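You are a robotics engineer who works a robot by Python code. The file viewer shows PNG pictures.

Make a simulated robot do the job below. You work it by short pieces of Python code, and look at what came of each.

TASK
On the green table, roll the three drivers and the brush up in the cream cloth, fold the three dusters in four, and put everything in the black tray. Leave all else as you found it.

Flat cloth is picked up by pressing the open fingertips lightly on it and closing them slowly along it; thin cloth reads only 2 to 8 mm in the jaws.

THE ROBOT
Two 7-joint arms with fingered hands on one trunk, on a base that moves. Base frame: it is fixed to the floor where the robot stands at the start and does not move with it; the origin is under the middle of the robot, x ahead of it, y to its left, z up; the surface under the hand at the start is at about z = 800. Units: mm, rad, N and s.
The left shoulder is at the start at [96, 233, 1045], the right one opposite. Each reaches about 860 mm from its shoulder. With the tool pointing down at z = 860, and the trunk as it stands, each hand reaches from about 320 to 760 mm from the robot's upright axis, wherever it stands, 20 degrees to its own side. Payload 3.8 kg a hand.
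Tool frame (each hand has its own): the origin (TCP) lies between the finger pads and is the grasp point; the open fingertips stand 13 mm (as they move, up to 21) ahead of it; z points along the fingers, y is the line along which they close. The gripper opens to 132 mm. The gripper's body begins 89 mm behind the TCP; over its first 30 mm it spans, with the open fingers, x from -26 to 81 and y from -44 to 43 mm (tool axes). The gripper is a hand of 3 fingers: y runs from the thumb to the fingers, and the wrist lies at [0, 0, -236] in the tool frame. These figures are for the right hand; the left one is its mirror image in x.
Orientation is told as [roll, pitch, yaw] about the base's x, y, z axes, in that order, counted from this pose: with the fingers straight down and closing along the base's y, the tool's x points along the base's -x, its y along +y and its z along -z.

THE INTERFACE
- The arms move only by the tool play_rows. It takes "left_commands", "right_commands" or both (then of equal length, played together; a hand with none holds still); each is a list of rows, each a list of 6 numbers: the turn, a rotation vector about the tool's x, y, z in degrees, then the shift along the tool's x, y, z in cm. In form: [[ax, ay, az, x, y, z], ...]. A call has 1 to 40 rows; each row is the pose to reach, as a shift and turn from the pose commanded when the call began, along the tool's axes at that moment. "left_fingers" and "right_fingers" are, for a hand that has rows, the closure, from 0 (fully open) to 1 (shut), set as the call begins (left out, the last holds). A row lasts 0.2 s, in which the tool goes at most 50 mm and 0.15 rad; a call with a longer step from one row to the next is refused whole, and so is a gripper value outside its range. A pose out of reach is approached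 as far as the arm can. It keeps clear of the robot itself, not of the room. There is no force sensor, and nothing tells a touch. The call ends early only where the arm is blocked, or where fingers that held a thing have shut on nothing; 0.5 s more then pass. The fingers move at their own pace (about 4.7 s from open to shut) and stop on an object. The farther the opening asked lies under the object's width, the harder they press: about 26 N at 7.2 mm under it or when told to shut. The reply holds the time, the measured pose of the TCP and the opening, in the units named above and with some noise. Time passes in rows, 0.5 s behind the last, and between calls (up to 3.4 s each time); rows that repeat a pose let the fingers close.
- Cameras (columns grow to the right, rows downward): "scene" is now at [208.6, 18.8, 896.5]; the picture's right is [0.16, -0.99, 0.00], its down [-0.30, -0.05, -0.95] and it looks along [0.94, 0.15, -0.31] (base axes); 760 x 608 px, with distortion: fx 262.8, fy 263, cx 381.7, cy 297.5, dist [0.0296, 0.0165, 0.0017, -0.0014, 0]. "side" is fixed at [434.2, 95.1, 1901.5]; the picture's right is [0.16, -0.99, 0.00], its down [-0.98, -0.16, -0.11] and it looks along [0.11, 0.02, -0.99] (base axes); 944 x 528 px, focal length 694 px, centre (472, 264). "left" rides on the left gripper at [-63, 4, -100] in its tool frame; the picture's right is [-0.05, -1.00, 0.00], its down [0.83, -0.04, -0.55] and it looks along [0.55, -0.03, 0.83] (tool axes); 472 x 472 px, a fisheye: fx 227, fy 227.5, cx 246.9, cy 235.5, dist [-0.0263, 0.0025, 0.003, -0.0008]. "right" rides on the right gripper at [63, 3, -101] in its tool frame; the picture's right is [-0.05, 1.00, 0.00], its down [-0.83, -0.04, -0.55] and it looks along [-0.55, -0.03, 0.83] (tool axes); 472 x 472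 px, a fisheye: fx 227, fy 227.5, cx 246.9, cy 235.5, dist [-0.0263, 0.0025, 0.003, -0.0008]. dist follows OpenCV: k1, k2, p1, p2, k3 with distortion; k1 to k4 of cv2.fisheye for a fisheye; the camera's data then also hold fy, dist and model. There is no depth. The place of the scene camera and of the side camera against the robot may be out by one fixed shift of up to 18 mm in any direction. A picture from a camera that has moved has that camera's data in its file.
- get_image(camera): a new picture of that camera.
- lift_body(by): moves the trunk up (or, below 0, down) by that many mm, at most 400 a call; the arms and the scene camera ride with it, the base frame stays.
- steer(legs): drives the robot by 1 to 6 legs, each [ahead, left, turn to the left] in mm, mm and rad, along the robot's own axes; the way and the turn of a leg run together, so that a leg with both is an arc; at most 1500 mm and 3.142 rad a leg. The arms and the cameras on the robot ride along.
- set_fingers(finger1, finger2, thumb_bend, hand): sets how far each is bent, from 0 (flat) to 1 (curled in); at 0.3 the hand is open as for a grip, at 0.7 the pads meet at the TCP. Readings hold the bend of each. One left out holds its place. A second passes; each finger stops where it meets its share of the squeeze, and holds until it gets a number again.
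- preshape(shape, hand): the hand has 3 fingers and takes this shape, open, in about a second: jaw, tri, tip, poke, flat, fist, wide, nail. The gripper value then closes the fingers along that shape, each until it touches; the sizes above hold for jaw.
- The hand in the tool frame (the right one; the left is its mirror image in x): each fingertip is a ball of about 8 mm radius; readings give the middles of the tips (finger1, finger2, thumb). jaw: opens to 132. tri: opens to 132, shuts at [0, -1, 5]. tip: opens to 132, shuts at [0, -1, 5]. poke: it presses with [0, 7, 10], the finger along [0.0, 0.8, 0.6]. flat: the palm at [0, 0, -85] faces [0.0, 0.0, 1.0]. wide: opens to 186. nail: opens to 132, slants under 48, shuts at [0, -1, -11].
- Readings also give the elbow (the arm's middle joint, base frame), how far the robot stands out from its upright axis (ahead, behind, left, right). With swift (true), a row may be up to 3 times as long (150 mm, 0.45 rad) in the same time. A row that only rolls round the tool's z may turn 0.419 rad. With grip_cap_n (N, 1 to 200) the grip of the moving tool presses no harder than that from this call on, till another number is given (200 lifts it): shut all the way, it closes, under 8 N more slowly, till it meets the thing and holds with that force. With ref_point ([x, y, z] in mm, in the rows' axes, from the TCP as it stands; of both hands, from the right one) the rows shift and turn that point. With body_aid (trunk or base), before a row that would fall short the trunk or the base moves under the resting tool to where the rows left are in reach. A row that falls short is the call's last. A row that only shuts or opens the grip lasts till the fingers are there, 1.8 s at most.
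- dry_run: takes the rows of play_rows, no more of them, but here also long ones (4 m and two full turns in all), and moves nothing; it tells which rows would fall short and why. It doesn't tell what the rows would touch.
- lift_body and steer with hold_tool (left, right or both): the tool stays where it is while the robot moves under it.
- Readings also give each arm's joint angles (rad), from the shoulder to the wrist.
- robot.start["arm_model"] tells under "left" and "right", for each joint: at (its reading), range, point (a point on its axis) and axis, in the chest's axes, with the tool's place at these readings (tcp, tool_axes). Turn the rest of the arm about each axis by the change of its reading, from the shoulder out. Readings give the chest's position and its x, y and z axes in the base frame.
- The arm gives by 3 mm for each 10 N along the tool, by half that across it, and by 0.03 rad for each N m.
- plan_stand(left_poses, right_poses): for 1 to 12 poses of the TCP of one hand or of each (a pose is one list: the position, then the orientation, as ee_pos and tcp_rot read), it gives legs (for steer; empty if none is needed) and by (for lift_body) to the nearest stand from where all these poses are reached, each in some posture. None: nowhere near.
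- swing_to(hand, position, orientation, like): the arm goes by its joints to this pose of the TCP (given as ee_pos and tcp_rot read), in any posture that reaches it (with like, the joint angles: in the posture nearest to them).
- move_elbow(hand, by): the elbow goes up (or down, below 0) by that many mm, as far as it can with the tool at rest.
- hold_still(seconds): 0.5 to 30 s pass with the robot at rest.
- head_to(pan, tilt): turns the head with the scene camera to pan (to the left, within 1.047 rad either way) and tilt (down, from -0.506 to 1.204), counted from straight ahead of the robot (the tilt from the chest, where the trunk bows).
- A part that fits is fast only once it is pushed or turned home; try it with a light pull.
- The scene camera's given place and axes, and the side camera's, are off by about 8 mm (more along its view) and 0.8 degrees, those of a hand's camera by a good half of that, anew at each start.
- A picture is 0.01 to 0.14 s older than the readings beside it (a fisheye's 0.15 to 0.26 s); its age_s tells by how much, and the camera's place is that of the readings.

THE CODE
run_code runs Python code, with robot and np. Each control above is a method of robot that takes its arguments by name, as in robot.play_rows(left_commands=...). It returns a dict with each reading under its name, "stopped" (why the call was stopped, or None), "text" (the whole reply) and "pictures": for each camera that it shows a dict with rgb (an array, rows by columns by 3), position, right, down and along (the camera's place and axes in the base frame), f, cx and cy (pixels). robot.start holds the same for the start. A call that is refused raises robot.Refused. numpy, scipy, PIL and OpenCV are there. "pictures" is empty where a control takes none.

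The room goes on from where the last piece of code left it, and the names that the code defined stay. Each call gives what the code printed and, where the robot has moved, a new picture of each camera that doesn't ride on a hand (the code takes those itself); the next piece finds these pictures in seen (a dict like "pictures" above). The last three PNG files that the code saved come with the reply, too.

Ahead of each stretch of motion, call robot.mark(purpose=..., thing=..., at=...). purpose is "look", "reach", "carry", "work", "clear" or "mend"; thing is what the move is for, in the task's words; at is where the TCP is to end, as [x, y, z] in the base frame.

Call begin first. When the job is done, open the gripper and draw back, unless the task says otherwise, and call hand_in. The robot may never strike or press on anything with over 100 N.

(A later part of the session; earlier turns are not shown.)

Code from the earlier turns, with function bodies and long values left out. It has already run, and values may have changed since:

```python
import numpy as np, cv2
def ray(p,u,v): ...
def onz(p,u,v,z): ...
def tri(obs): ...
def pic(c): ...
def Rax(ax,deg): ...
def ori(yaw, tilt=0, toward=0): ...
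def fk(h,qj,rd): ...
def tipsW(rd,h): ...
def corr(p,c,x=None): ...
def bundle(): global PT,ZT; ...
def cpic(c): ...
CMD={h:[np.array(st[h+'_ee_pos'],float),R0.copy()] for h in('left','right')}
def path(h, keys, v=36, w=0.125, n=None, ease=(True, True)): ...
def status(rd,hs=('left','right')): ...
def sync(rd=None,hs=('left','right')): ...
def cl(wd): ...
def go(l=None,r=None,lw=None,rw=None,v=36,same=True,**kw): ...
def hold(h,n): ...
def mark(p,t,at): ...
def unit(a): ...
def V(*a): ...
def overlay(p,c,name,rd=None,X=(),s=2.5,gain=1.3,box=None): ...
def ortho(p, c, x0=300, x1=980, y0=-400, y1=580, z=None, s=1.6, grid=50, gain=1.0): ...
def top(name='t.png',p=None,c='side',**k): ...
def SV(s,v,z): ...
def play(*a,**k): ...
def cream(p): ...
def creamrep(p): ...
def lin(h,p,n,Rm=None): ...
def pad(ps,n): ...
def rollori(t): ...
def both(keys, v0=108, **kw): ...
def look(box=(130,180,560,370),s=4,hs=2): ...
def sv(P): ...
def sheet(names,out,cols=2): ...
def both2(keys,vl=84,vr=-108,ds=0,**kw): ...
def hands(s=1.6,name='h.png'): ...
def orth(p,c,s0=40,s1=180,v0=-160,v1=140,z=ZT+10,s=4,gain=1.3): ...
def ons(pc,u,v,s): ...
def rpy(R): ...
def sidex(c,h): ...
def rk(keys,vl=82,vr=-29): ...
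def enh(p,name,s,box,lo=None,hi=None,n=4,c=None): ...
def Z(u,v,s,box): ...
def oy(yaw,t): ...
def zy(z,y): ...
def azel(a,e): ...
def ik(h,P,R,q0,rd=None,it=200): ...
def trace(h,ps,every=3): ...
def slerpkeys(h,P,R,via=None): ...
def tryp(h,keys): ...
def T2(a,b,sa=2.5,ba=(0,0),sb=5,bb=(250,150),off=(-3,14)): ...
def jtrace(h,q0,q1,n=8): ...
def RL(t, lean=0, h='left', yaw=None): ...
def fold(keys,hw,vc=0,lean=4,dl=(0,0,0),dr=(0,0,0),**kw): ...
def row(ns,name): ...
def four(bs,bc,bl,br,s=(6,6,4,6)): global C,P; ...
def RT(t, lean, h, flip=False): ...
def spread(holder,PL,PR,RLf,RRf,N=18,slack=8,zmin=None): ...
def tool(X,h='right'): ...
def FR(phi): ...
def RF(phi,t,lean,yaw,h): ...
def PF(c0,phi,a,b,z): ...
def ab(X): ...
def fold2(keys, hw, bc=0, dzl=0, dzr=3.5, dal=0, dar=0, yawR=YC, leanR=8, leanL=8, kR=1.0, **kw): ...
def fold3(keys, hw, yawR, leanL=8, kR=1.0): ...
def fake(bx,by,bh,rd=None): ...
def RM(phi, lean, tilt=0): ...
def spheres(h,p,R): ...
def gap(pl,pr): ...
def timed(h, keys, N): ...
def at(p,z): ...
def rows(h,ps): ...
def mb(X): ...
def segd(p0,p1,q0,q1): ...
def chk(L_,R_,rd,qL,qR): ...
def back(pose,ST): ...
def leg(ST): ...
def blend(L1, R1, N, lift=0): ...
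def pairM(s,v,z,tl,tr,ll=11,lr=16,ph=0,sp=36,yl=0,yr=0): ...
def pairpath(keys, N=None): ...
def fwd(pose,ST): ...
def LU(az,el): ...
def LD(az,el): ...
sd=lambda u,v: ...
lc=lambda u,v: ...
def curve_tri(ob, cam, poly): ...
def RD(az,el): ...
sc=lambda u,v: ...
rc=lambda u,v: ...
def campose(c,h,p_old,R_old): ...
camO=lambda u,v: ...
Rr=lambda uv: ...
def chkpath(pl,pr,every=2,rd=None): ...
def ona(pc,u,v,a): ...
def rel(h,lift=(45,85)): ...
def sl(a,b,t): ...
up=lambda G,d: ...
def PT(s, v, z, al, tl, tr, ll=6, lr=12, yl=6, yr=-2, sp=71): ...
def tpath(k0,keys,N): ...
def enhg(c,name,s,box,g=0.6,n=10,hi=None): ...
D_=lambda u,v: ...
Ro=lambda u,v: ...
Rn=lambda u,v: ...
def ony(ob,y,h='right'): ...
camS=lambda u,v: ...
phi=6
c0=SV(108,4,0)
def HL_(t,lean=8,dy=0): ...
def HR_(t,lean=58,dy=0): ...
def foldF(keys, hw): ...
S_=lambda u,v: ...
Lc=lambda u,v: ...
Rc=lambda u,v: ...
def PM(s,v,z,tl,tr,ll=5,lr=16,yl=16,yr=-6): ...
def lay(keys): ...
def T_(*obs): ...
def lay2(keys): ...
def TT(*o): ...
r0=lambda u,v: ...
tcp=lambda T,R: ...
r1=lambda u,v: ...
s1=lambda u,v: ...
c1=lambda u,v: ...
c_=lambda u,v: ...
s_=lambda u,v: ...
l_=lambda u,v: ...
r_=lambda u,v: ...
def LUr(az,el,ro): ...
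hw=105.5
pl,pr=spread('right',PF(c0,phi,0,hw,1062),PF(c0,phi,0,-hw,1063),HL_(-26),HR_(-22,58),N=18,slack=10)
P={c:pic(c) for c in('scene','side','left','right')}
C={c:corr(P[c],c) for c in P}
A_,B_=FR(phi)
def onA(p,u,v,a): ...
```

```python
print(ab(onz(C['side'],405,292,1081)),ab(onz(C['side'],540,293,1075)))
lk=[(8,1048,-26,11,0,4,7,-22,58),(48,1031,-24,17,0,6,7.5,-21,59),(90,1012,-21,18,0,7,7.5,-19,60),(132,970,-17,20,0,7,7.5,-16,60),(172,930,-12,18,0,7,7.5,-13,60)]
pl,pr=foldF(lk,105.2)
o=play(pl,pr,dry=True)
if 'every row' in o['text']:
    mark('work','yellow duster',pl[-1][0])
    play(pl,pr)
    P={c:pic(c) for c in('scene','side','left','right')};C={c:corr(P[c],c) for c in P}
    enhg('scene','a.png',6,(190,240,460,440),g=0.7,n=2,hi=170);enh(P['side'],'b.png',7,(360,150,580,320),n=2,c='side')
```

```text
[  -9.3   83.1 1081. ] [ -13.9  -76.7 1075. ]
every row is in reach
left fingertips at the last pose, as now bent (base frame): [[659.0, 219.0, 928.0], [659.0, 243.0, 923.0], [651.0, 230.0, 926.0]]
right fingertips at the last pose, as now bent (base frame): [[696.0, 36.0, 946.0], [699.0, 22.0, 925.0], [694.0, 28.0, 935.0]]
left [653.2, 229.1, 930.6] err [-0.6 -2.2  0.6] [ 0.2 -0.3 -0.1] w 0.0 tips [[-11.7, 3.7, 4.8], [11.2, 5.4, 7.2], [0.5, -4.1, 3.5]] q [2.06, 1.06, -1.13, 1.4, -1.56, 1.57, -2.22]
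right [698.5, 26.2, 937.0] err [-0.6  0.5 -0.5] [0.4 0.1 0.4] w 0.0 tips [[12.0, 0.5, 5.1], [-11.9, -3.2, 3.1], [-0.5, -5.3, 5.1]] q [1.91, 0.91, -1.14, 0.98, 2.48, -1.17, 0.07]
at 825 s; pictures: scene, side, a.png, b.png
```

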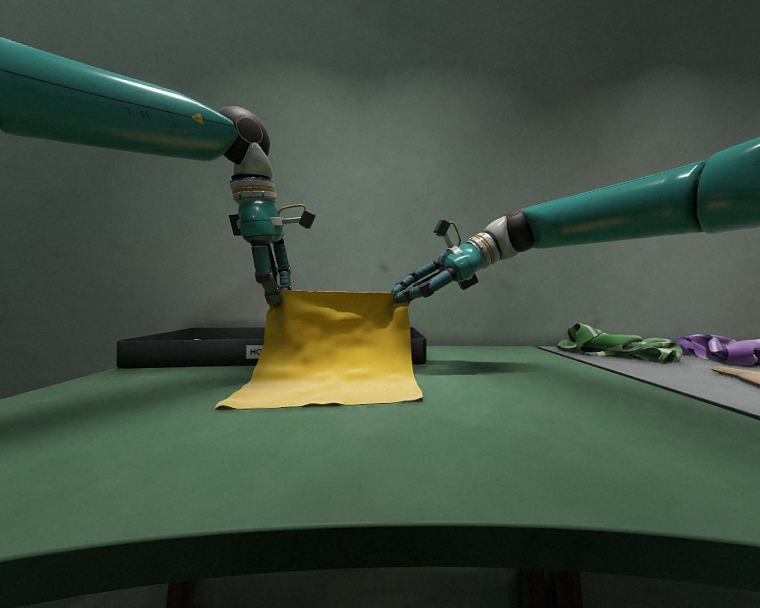

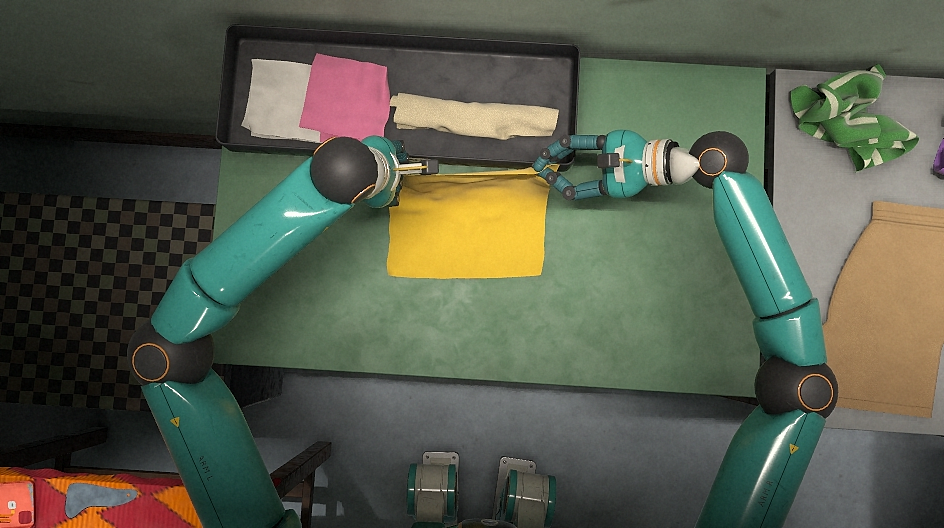

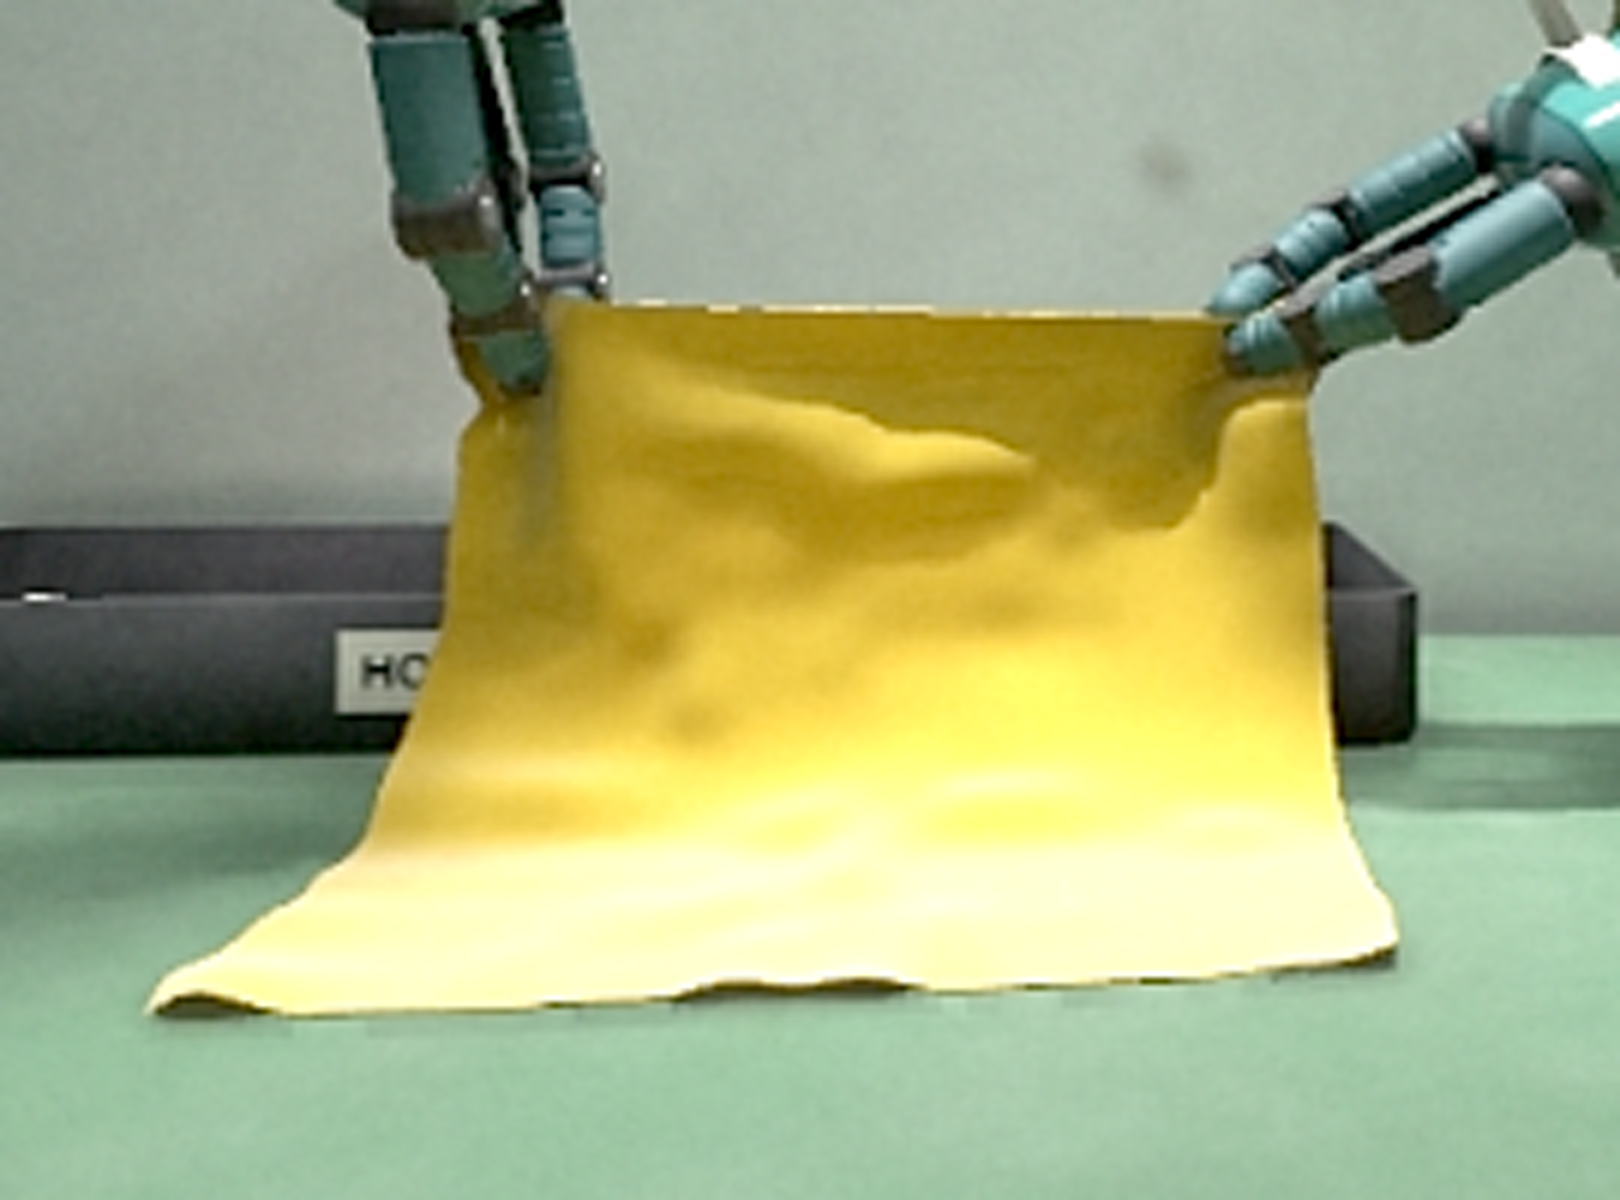

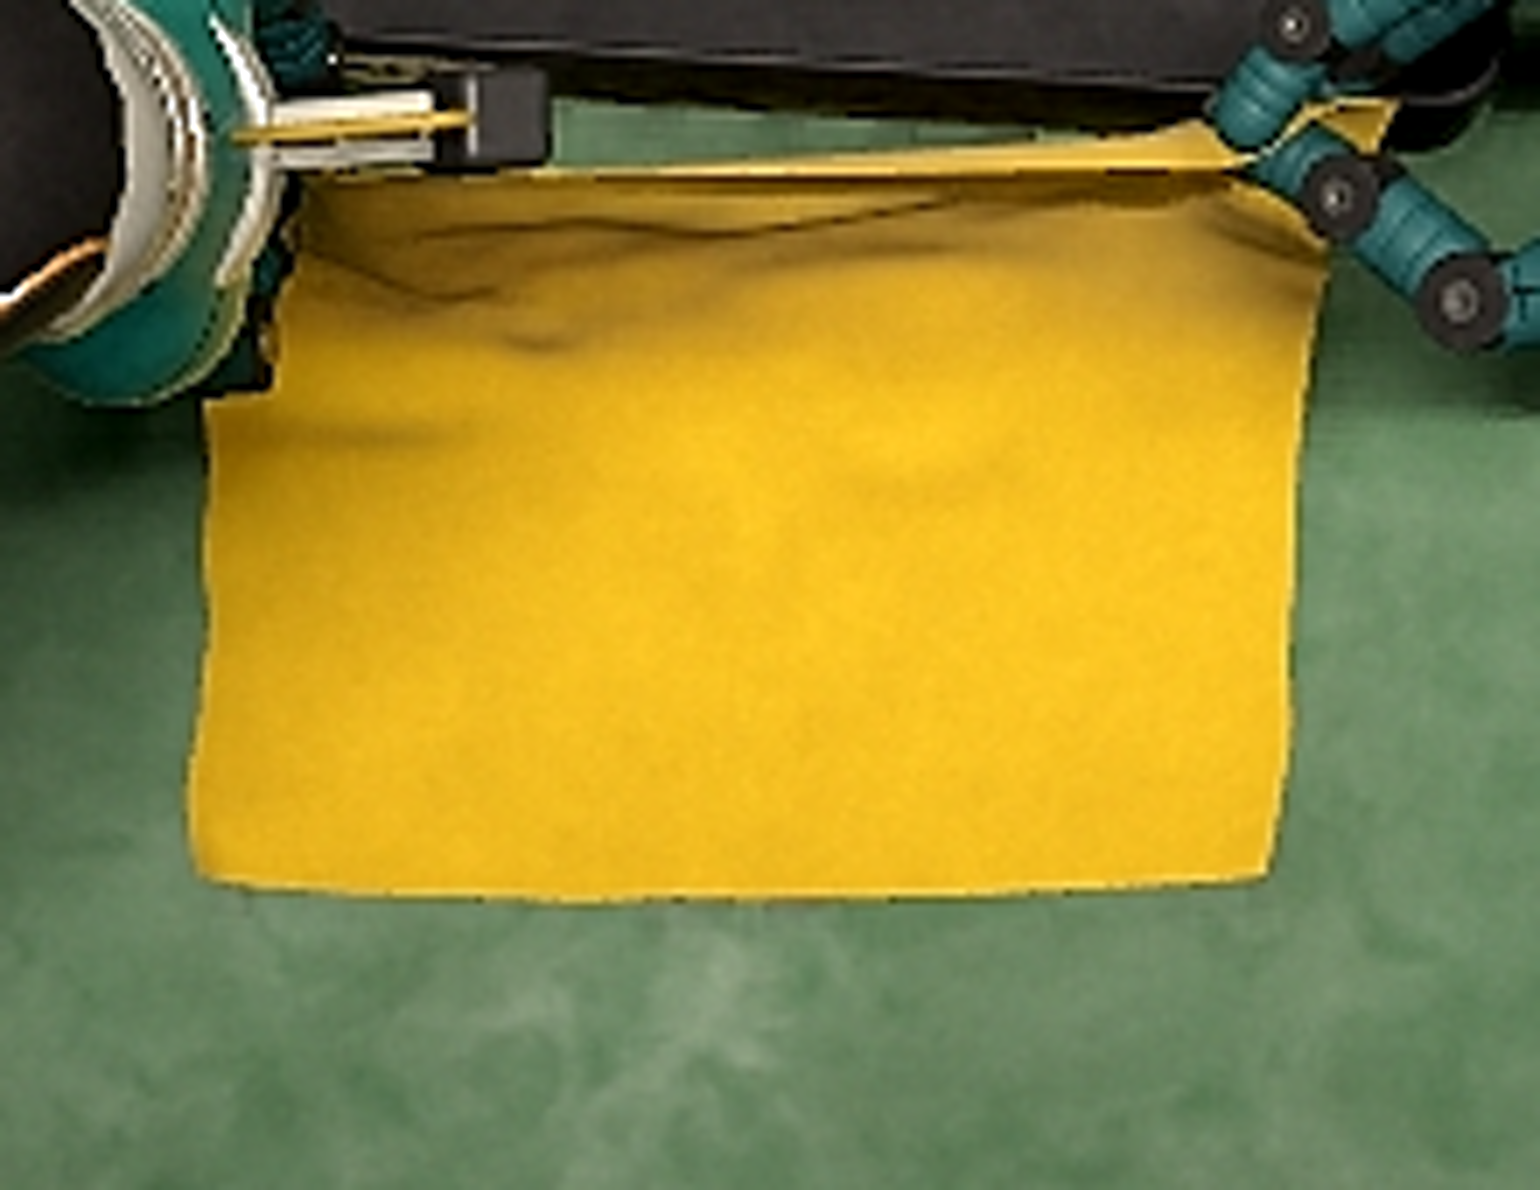

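```python
s_=lambda u,v:(C['side'],360+u/7-.5,150+v/7-.5)
for n,p in[('NL',(197,878)),('N1',(400,895)),('Nm',(730,900)),('N2',(1050,890)),('NR',(1268,878)),('L60',(208,620)),('L100',(208,430)),('R60',(1293,620)),('R100',(1303,430))]: print(n,ab(onz(*s_(*p),806)))
for n,p in[('topL',(400,178)),('topR',(1230,168)),('cornerR',(1398,103))]: print(n,ab(onz(*s_(*p),950)))
print(ab(CMD['left'][0]),ab(CMD['right'][0]))
```

```text
NL [ 37.4 135.4 806. ]
N1 [ 32.5  89.7 806. ]
Nm [ 29.6  15.3 806. ]
N2 [ 30.1 -57.  806. ]
NR [  31.7 -106.3  806. ]
L60 [ 96.1 132.3 806. ]
L100 [139.9 131.8 806. ]
R60 [  90.4 -114.   806. ]
R100 [ 134.1 -117.8  806. ]
topL [162.7  76.7 950. ]
topR [160.9 -88.6 950. ]
cornerR [ 173.4 -122.5  950. ]
[172.  105.2 930. ] [ 179.  -105.2  937.5]
at 825 s; pictures: none, as the robot has not moved
```

```python
fk_=[(155,914,-13,16,1,4,8,-13,60),(126,905,-18,18,3,2,8,-16,60),(100,888,-24,18,6,0,7,-19,60),(80,863,-30,17,9,-2,6,-22,60),(68,841,-34,13,11,-3,6,-24,60),(64,828,-36,9,11.5,-3,8,-25,60)]
pl,pr=foldF(fk_,104.3)
o=play(pl,pr,dry=True)
for h,p in(('left',pl),('right',pr)):
    c,r=spheres(h,*p[-1]);print(h,np.sort(c[:,2]-r)[:4].round())
if 'every row' in o['text']:
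    mark('work','yellow duster',pl[-1][0])
    play(pl,pr)
    P={c:pic(c) for c in('scene','side','left','right')};C={c:corr(P[c],c) for c in P}
    enhg('scene','a.png',6,(190,320,480,440),g=0.7,n=2,hi=190);enh(P['side'],'b.png',7,(360,170,580,320),n=2,c='side')
    enhg('left','l.png',2,(0,0,472,472),g=0.8,n=1,hi=220);enhg('right','r.png',2,(0,0,472,472),g=0.8,n=1,hi=220);sheet(['l.png','r.png'],'c.png')
```

```text
every row is in reach
left fingertips at the last pose, as now bent (base frame): [[552.0, 210.0, 827.0], [553.0, 234.0, 825.0], [545.0, 221.0, 823.0]]
right fingertips at the last pose, as now bent (base frame): [[576.0, 26.0, 844.0], [584.0, 13.0, 824.0], [576.0, 20.0, 832.0]]
left [801. 813. 829. 832.]
right [814. 817. 826. 838.]
left [545.6, 220.6, 828.9] err [-0.1 -1.4  0.9] [-0.1 -0.1 -0. ] w 0.0 tips [[-11.7, 3.7, 4.8], [11.2, 5.4, 7.2], [0.5, -4.1, 3.5]] q [1.74, 1.32, -1.19, 2.31, -2.23, 1.33, -1.58]
right [580.1, 16.1, 836.5] err [-0.7 -0.3  0.5] [ 0.  -0.1  0.3] w 0.0 tips [[12.0, 0.5, 5.1], [-11.9, -3.2, 3.1], [-0.5, -5.3, 5.1]] q [1.52, 1.2, -1.07, 1.75, 2.3, -0.63, 0.02]
at 833 s; pictures: scene, side, a.png, b.png, c.png
```

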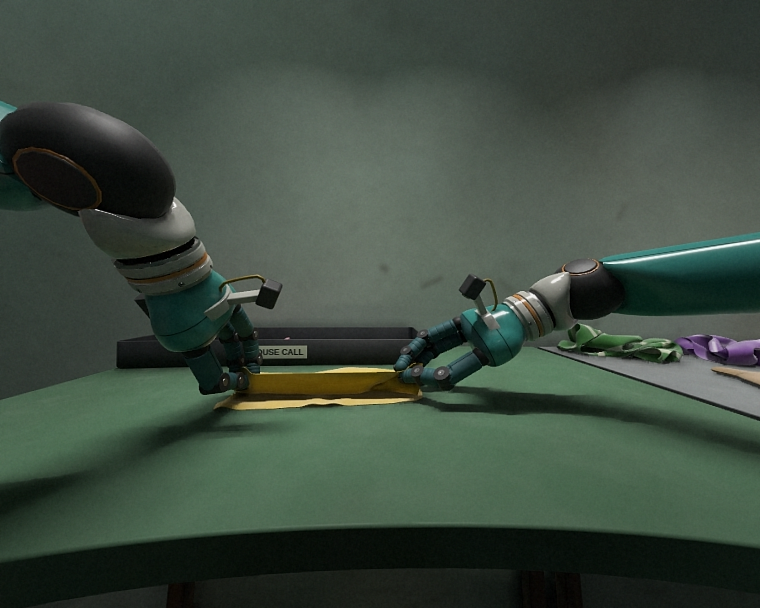

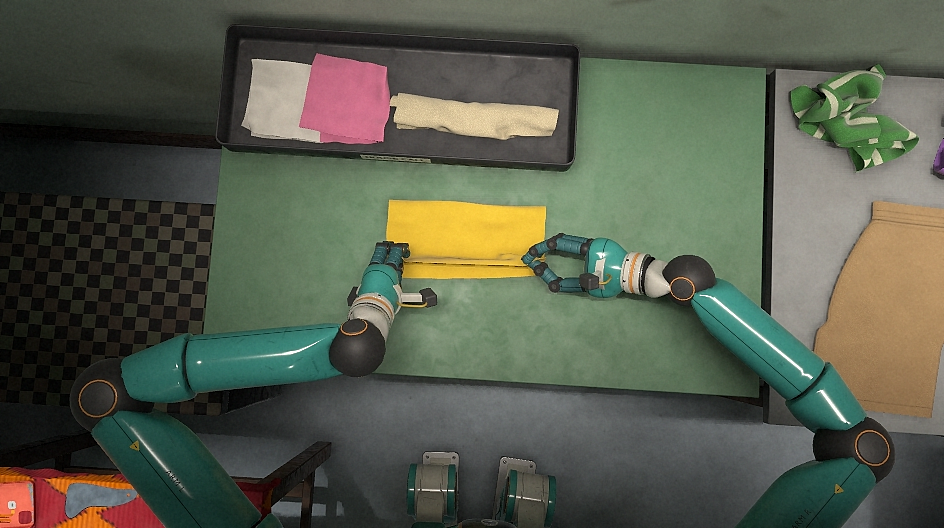

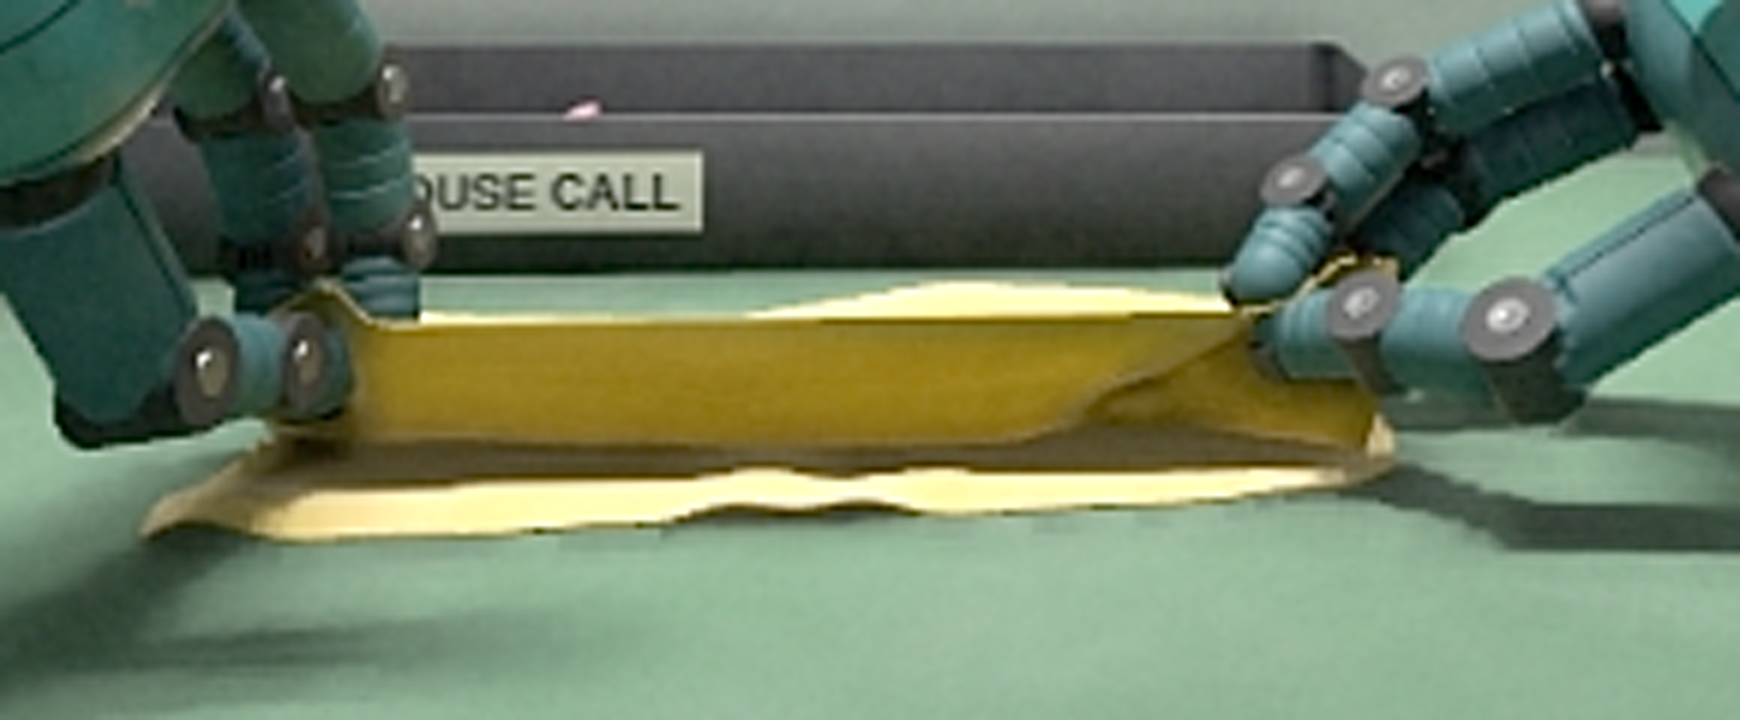

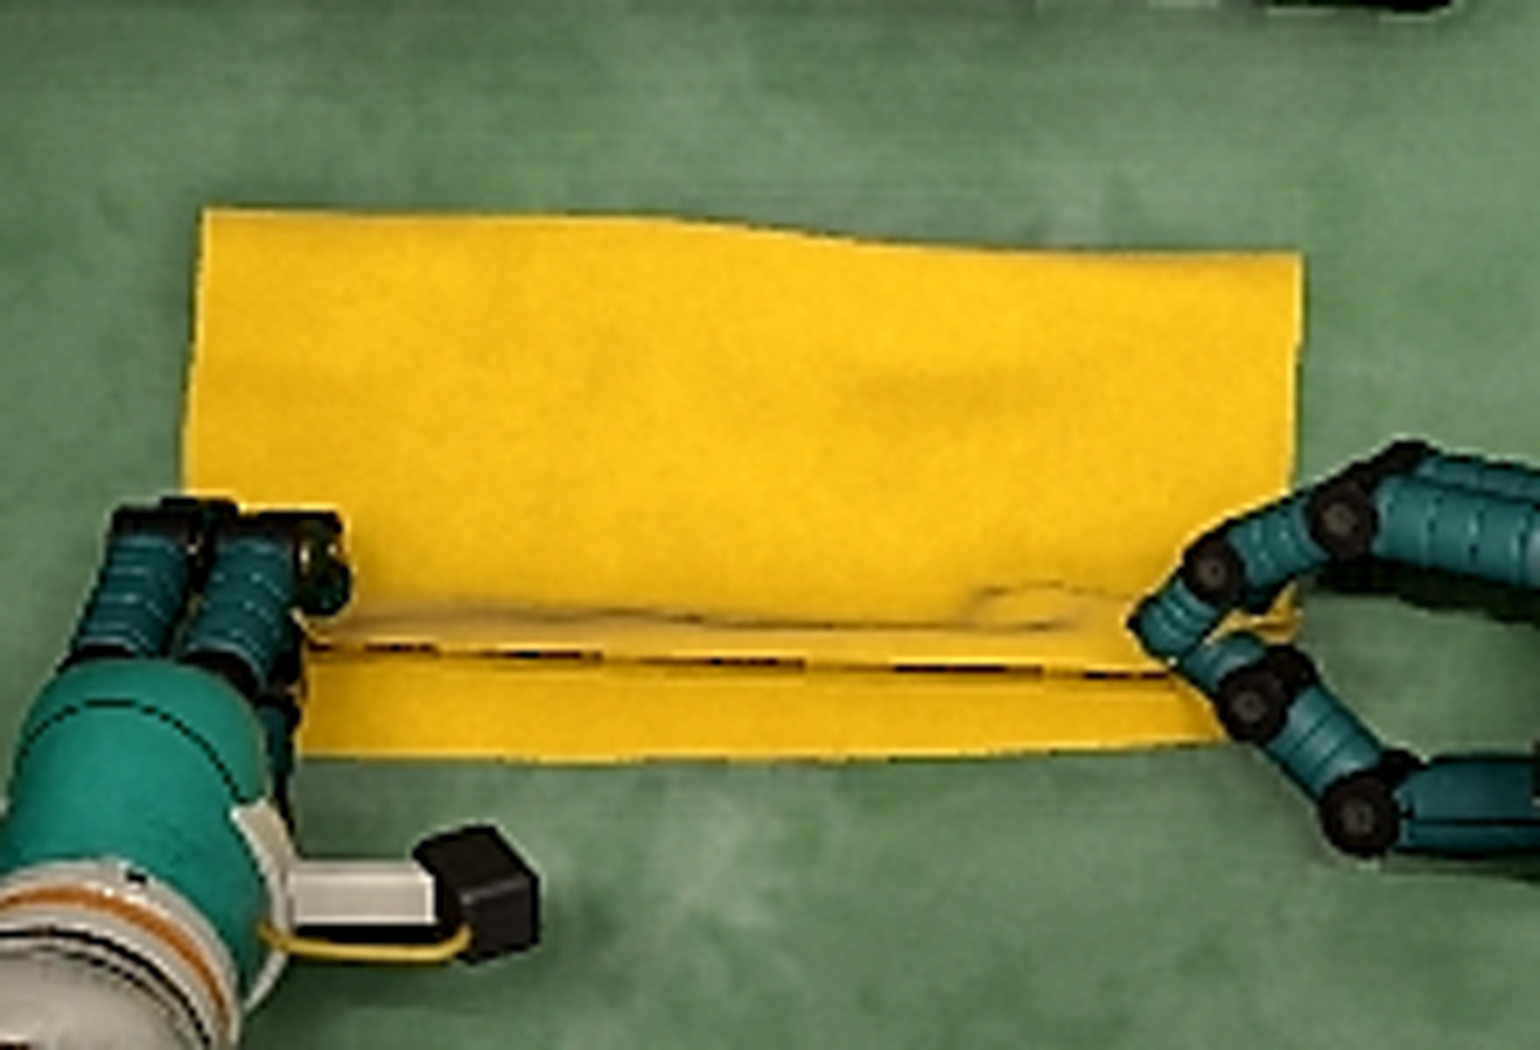

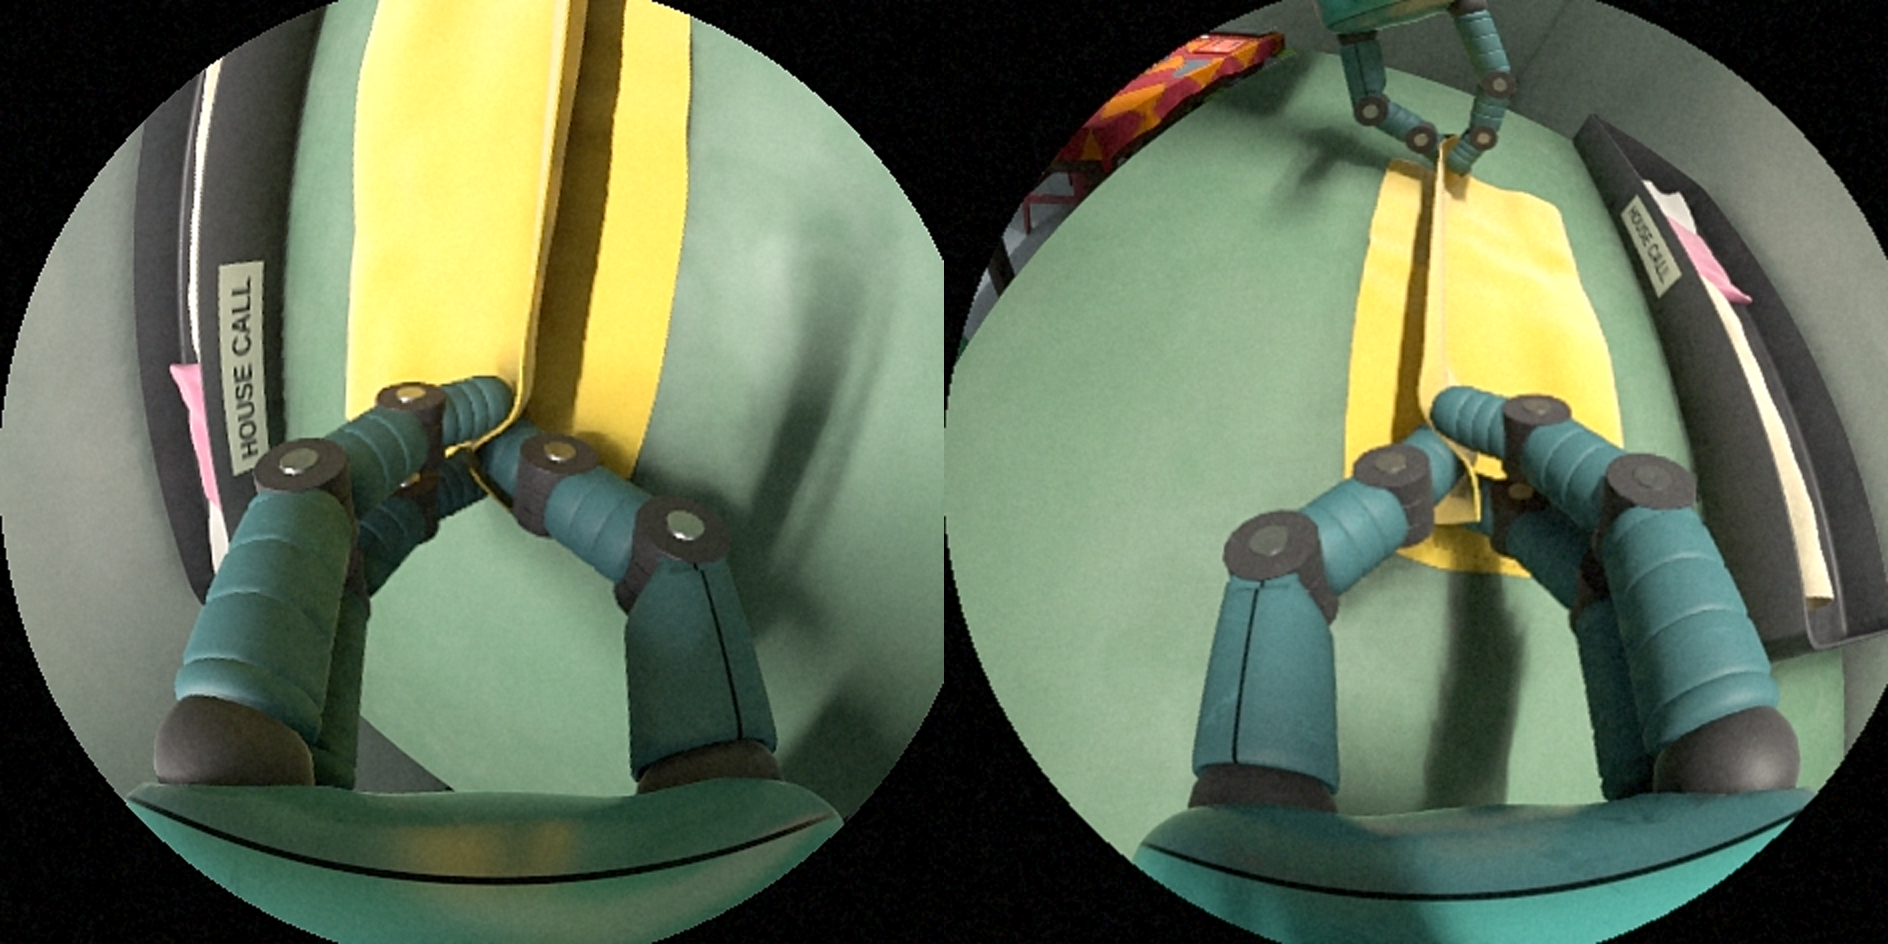

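```python
s_=lambda u,v:(C['side'],360+u/7-.5,170+v/7-.5)
for n,p,z in[('CL',(205,210),812),('C1',(600,215),812),('C2',(900,243),815),('CR',(1303,255),815),('Ls',(183,480),808),('Rs',(1295,470),810),('N1',(400,755),806),('N2',(1150,745),806)]: print(n,ab(onz(*s_(*p),z)))
c_=lambda u,v:(C['scene'],190+u/6-.5,320+v/6-.5)
for p in[(400,652),(800,662),(1150,677)]:
    X,e=curve_tri(s_(*p),c_,[(380,323),(800,320),(1250,315)]);print('edge',ab(X),e)
```

```text
CL [157.2 131.6 812. ]
C1 [154.   41.9 812. ]
C2 [145.3 -25.9 815. ]
CR [ 140.4 -117.1  815. ]
Ls [ 96.  137.7 808. ]
Rs [  92.1 -114.1  810. ]
N1 [ 32.5  89.7 806. ]
N2 [ 30.7 -79.6 806. ]
edge [ 51.9  85.9 842.7] 0.7
edge [ 47.6  -0.3 841.6] 0.4
edge [ 42.5 -77.5 841.4] 0.3
at 833 s; pictures: none, as the robot has not moved
```

```python
pl,pr=foldF([(76,852,-31,13,10,3,4,-22,60),(92,872,-26,12,8,14,-1,-19,60)],104)
mark('work','yellow duster',pl[-1][0])
play(pl,pr)
P={c:pic(c) for c in('scene','side','left','right')};C={c:corr(P[c],c) for c in P}
enh(P['side'],'b.png',7,(360,170,580,320),n=2,c='side');enhg('scene','a.png',6,(190,300,480,440),g=0.7,n=1,hi=190)
```

```text
left [573.4, 222.4, 872.9] err [-0.5 -1.   0.9] [ 0.3  0.1 -0. ] w 0.0 tips [[-11.7, 3.7, 4.8], [11.9, 4.4, 7.1], [0.5, -4.1, 3.5]] q [1.9, 1.29, -1.16, 2.06, -1.85, 1.36, -1.81]
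right [624.8, 21.7, 870.6] err [-0.8  0.3 -0.4] [-0.1  0.3  0.3] w 0.0 tips [[12.0, 0.5, 5.1], [-11.9, -3.2, 3.1], [-0.5, -5.3, 5.1]] q [1.66, 1.1, -1.08, 1.5, 2.37, -0.84, 0.08]
at 837 s; pictures: scene, side, b.png, a.png
```

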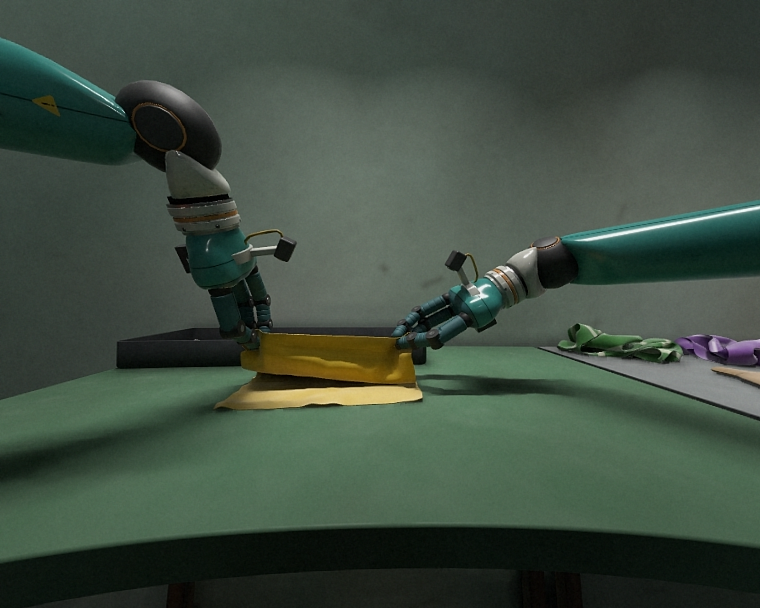

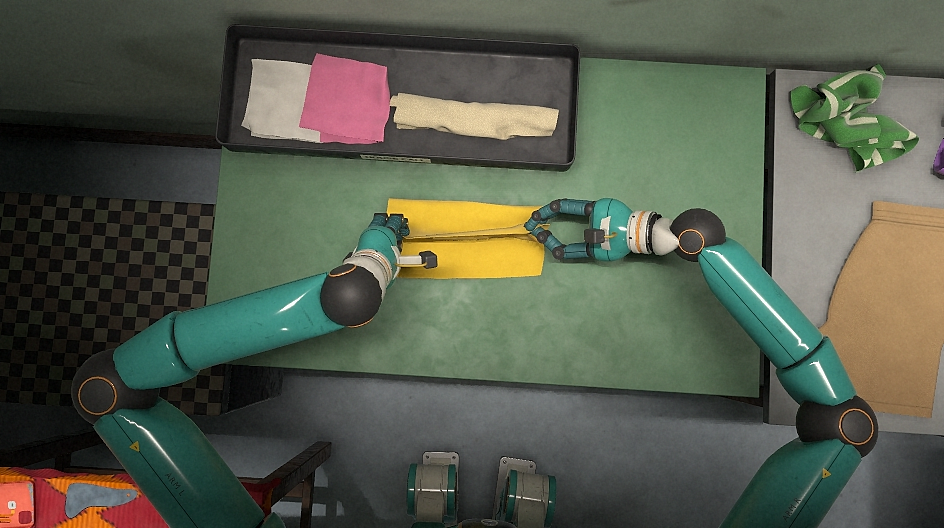

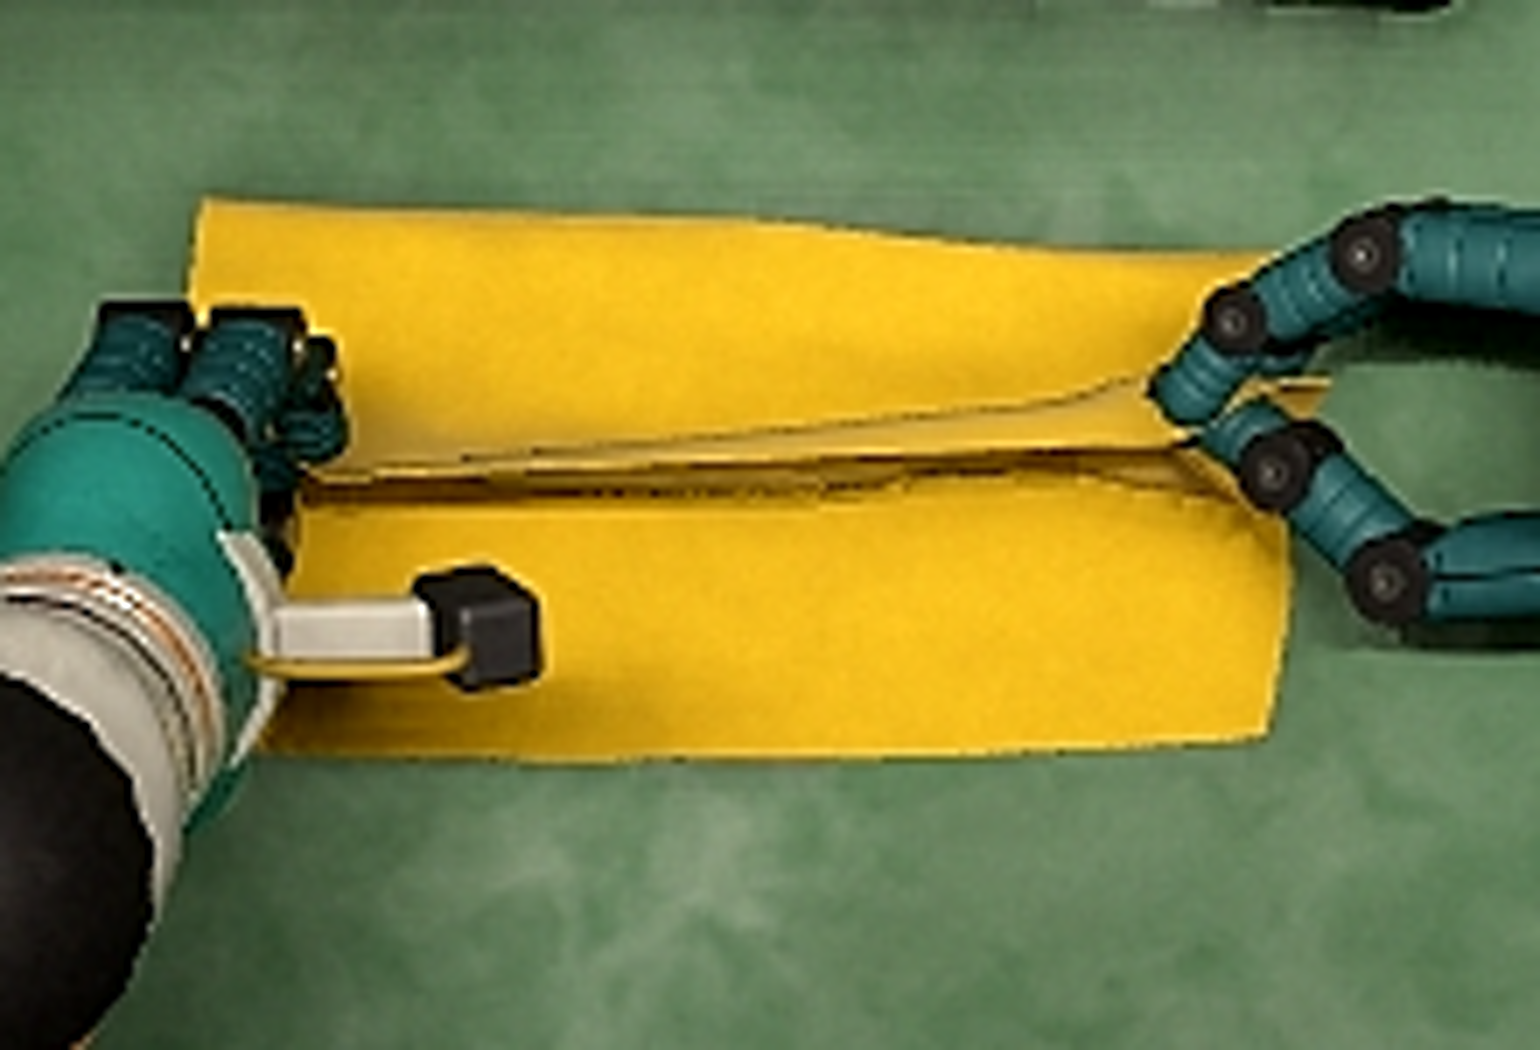

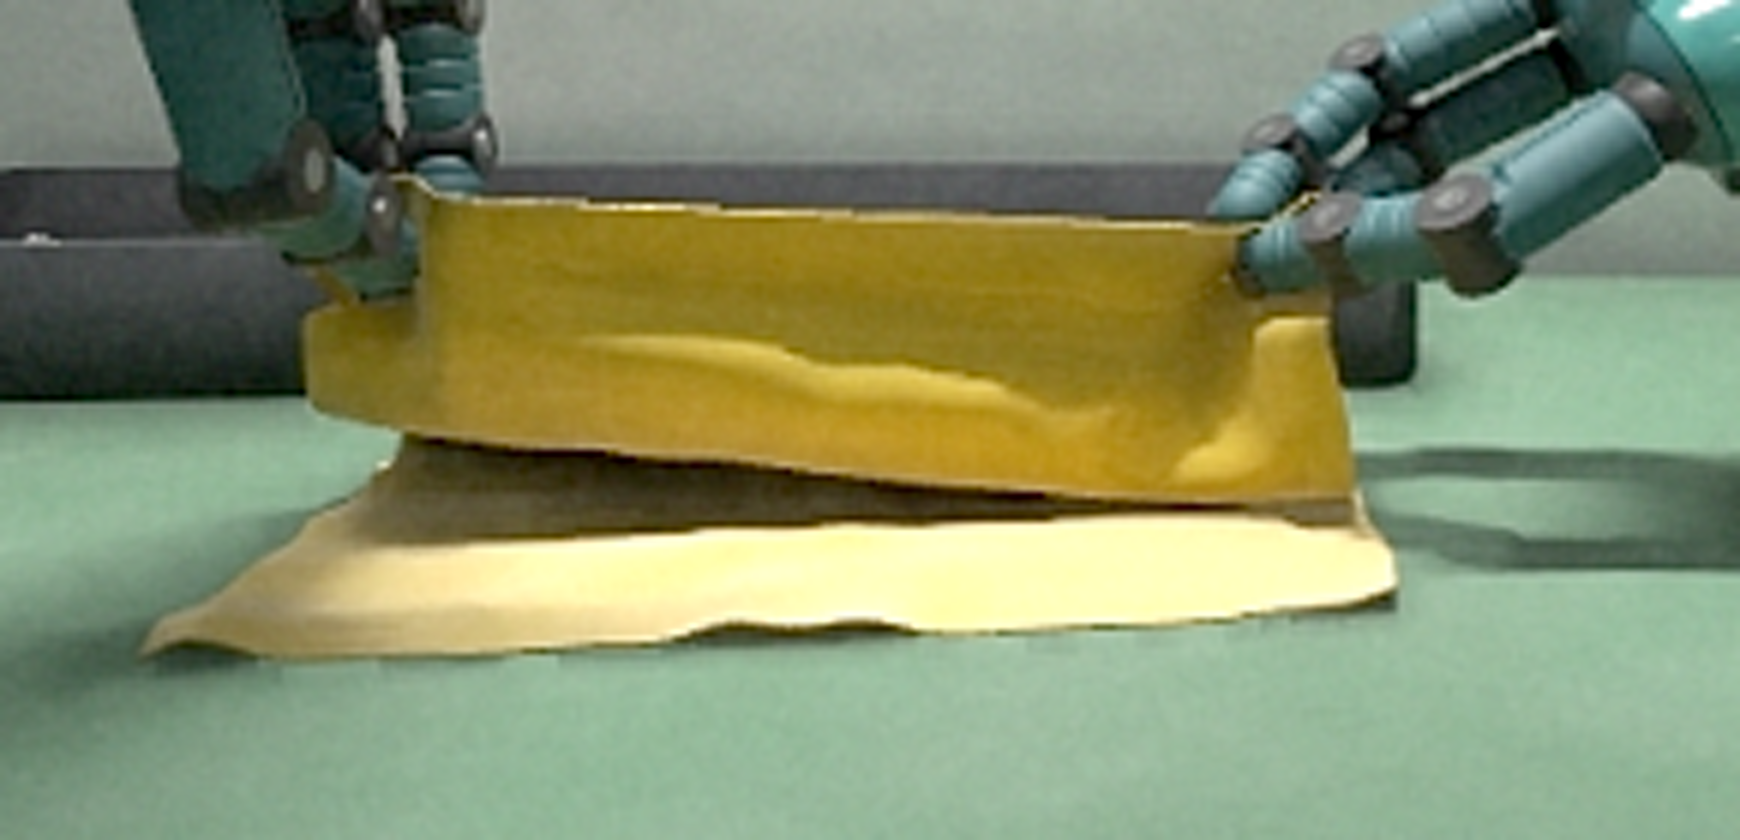

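```python
pl,pr=foldF([(76,853,-31,15,10,2,4,-22,60),(61,832,-35,11,11.5,-1,5,-25,60),(57,829,-36,7,11.5,0,7,-25,60)],104)
mark('work','yellow duster',pl[-1][0])
play(pl,pr)
pl,pr=foldF([(56,833,-35,3,11.5,0,6,-24,60),(54,834,-35,2,11.5,0,6,-24,60)],104);N=4
pl=timed('left',[(4,*pl[-1])],4);pr=timed('right',[(4,*pr[-1])],4)
mark('clear','yellow duster',pl[-1][0])
play(pl,pr,lw=24,rw=24)
P={c:pic(c) for c in('scene','side')};C={c:corr(P[c],c) for c in P}
enh(P['side'],'b.png',7,(360,170,580,320),n=1,c='side');enhg('scene','a.png',6,(190,320,480,440),g=0.7,n=1,hi=190)
```

```text
left [538.6, 219.9, 829.1] err [-0.3 -0.6  0.1] [-0.1 -0.1  0.1] w 0.0 tips [[-11.7, 3.7, 4.8], [11.9, 4.4, 7.1], [0.5, -4.1, 3.5]] q [1.75, 1.33, -1.21, 2.33, -2.23, 1.33, -1.55]
right [576.1, 16.0, 835.6] err [-0.7  0.1 -0.4] [ 0.4  0.1 -0. ] w 0.0 tips [[12.0, 0.5, 5.1], [-11.9, -3.2, 3.1], [-0.5, -5.3, 5.1]] q [1.5, 1.2, -1.06, 1.77, 2.29, -0.62, 0.03]
left [535.4, 220.0, 834.0] err [-0.5  0.1  0. ] [-0.1  0.1  0.2] w 25.4 tips [[-11.9, 21.1, 4.5], [12.2, 21.3, 5.1], [0.4, -21.1, 4.0]] q [1.77, 1.34, -1.2, 2.33, -2.19, 1.34, -1.56]
right [573.7, 15.1, 840.0] err [-0.1 -0.3  0. ] [-0.1  0.1  0.1] w 26.0 tips [[12.3, 21.2, 5.2], [-12.0, 19.4, 5.2], [0.1, -21.1, 3.6]] q [1.52, 1.21, -1.07, 1.77, 2.29, -0.63, 0.06]
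at 841 s; pictures: scene, side, b.png, a.png
```

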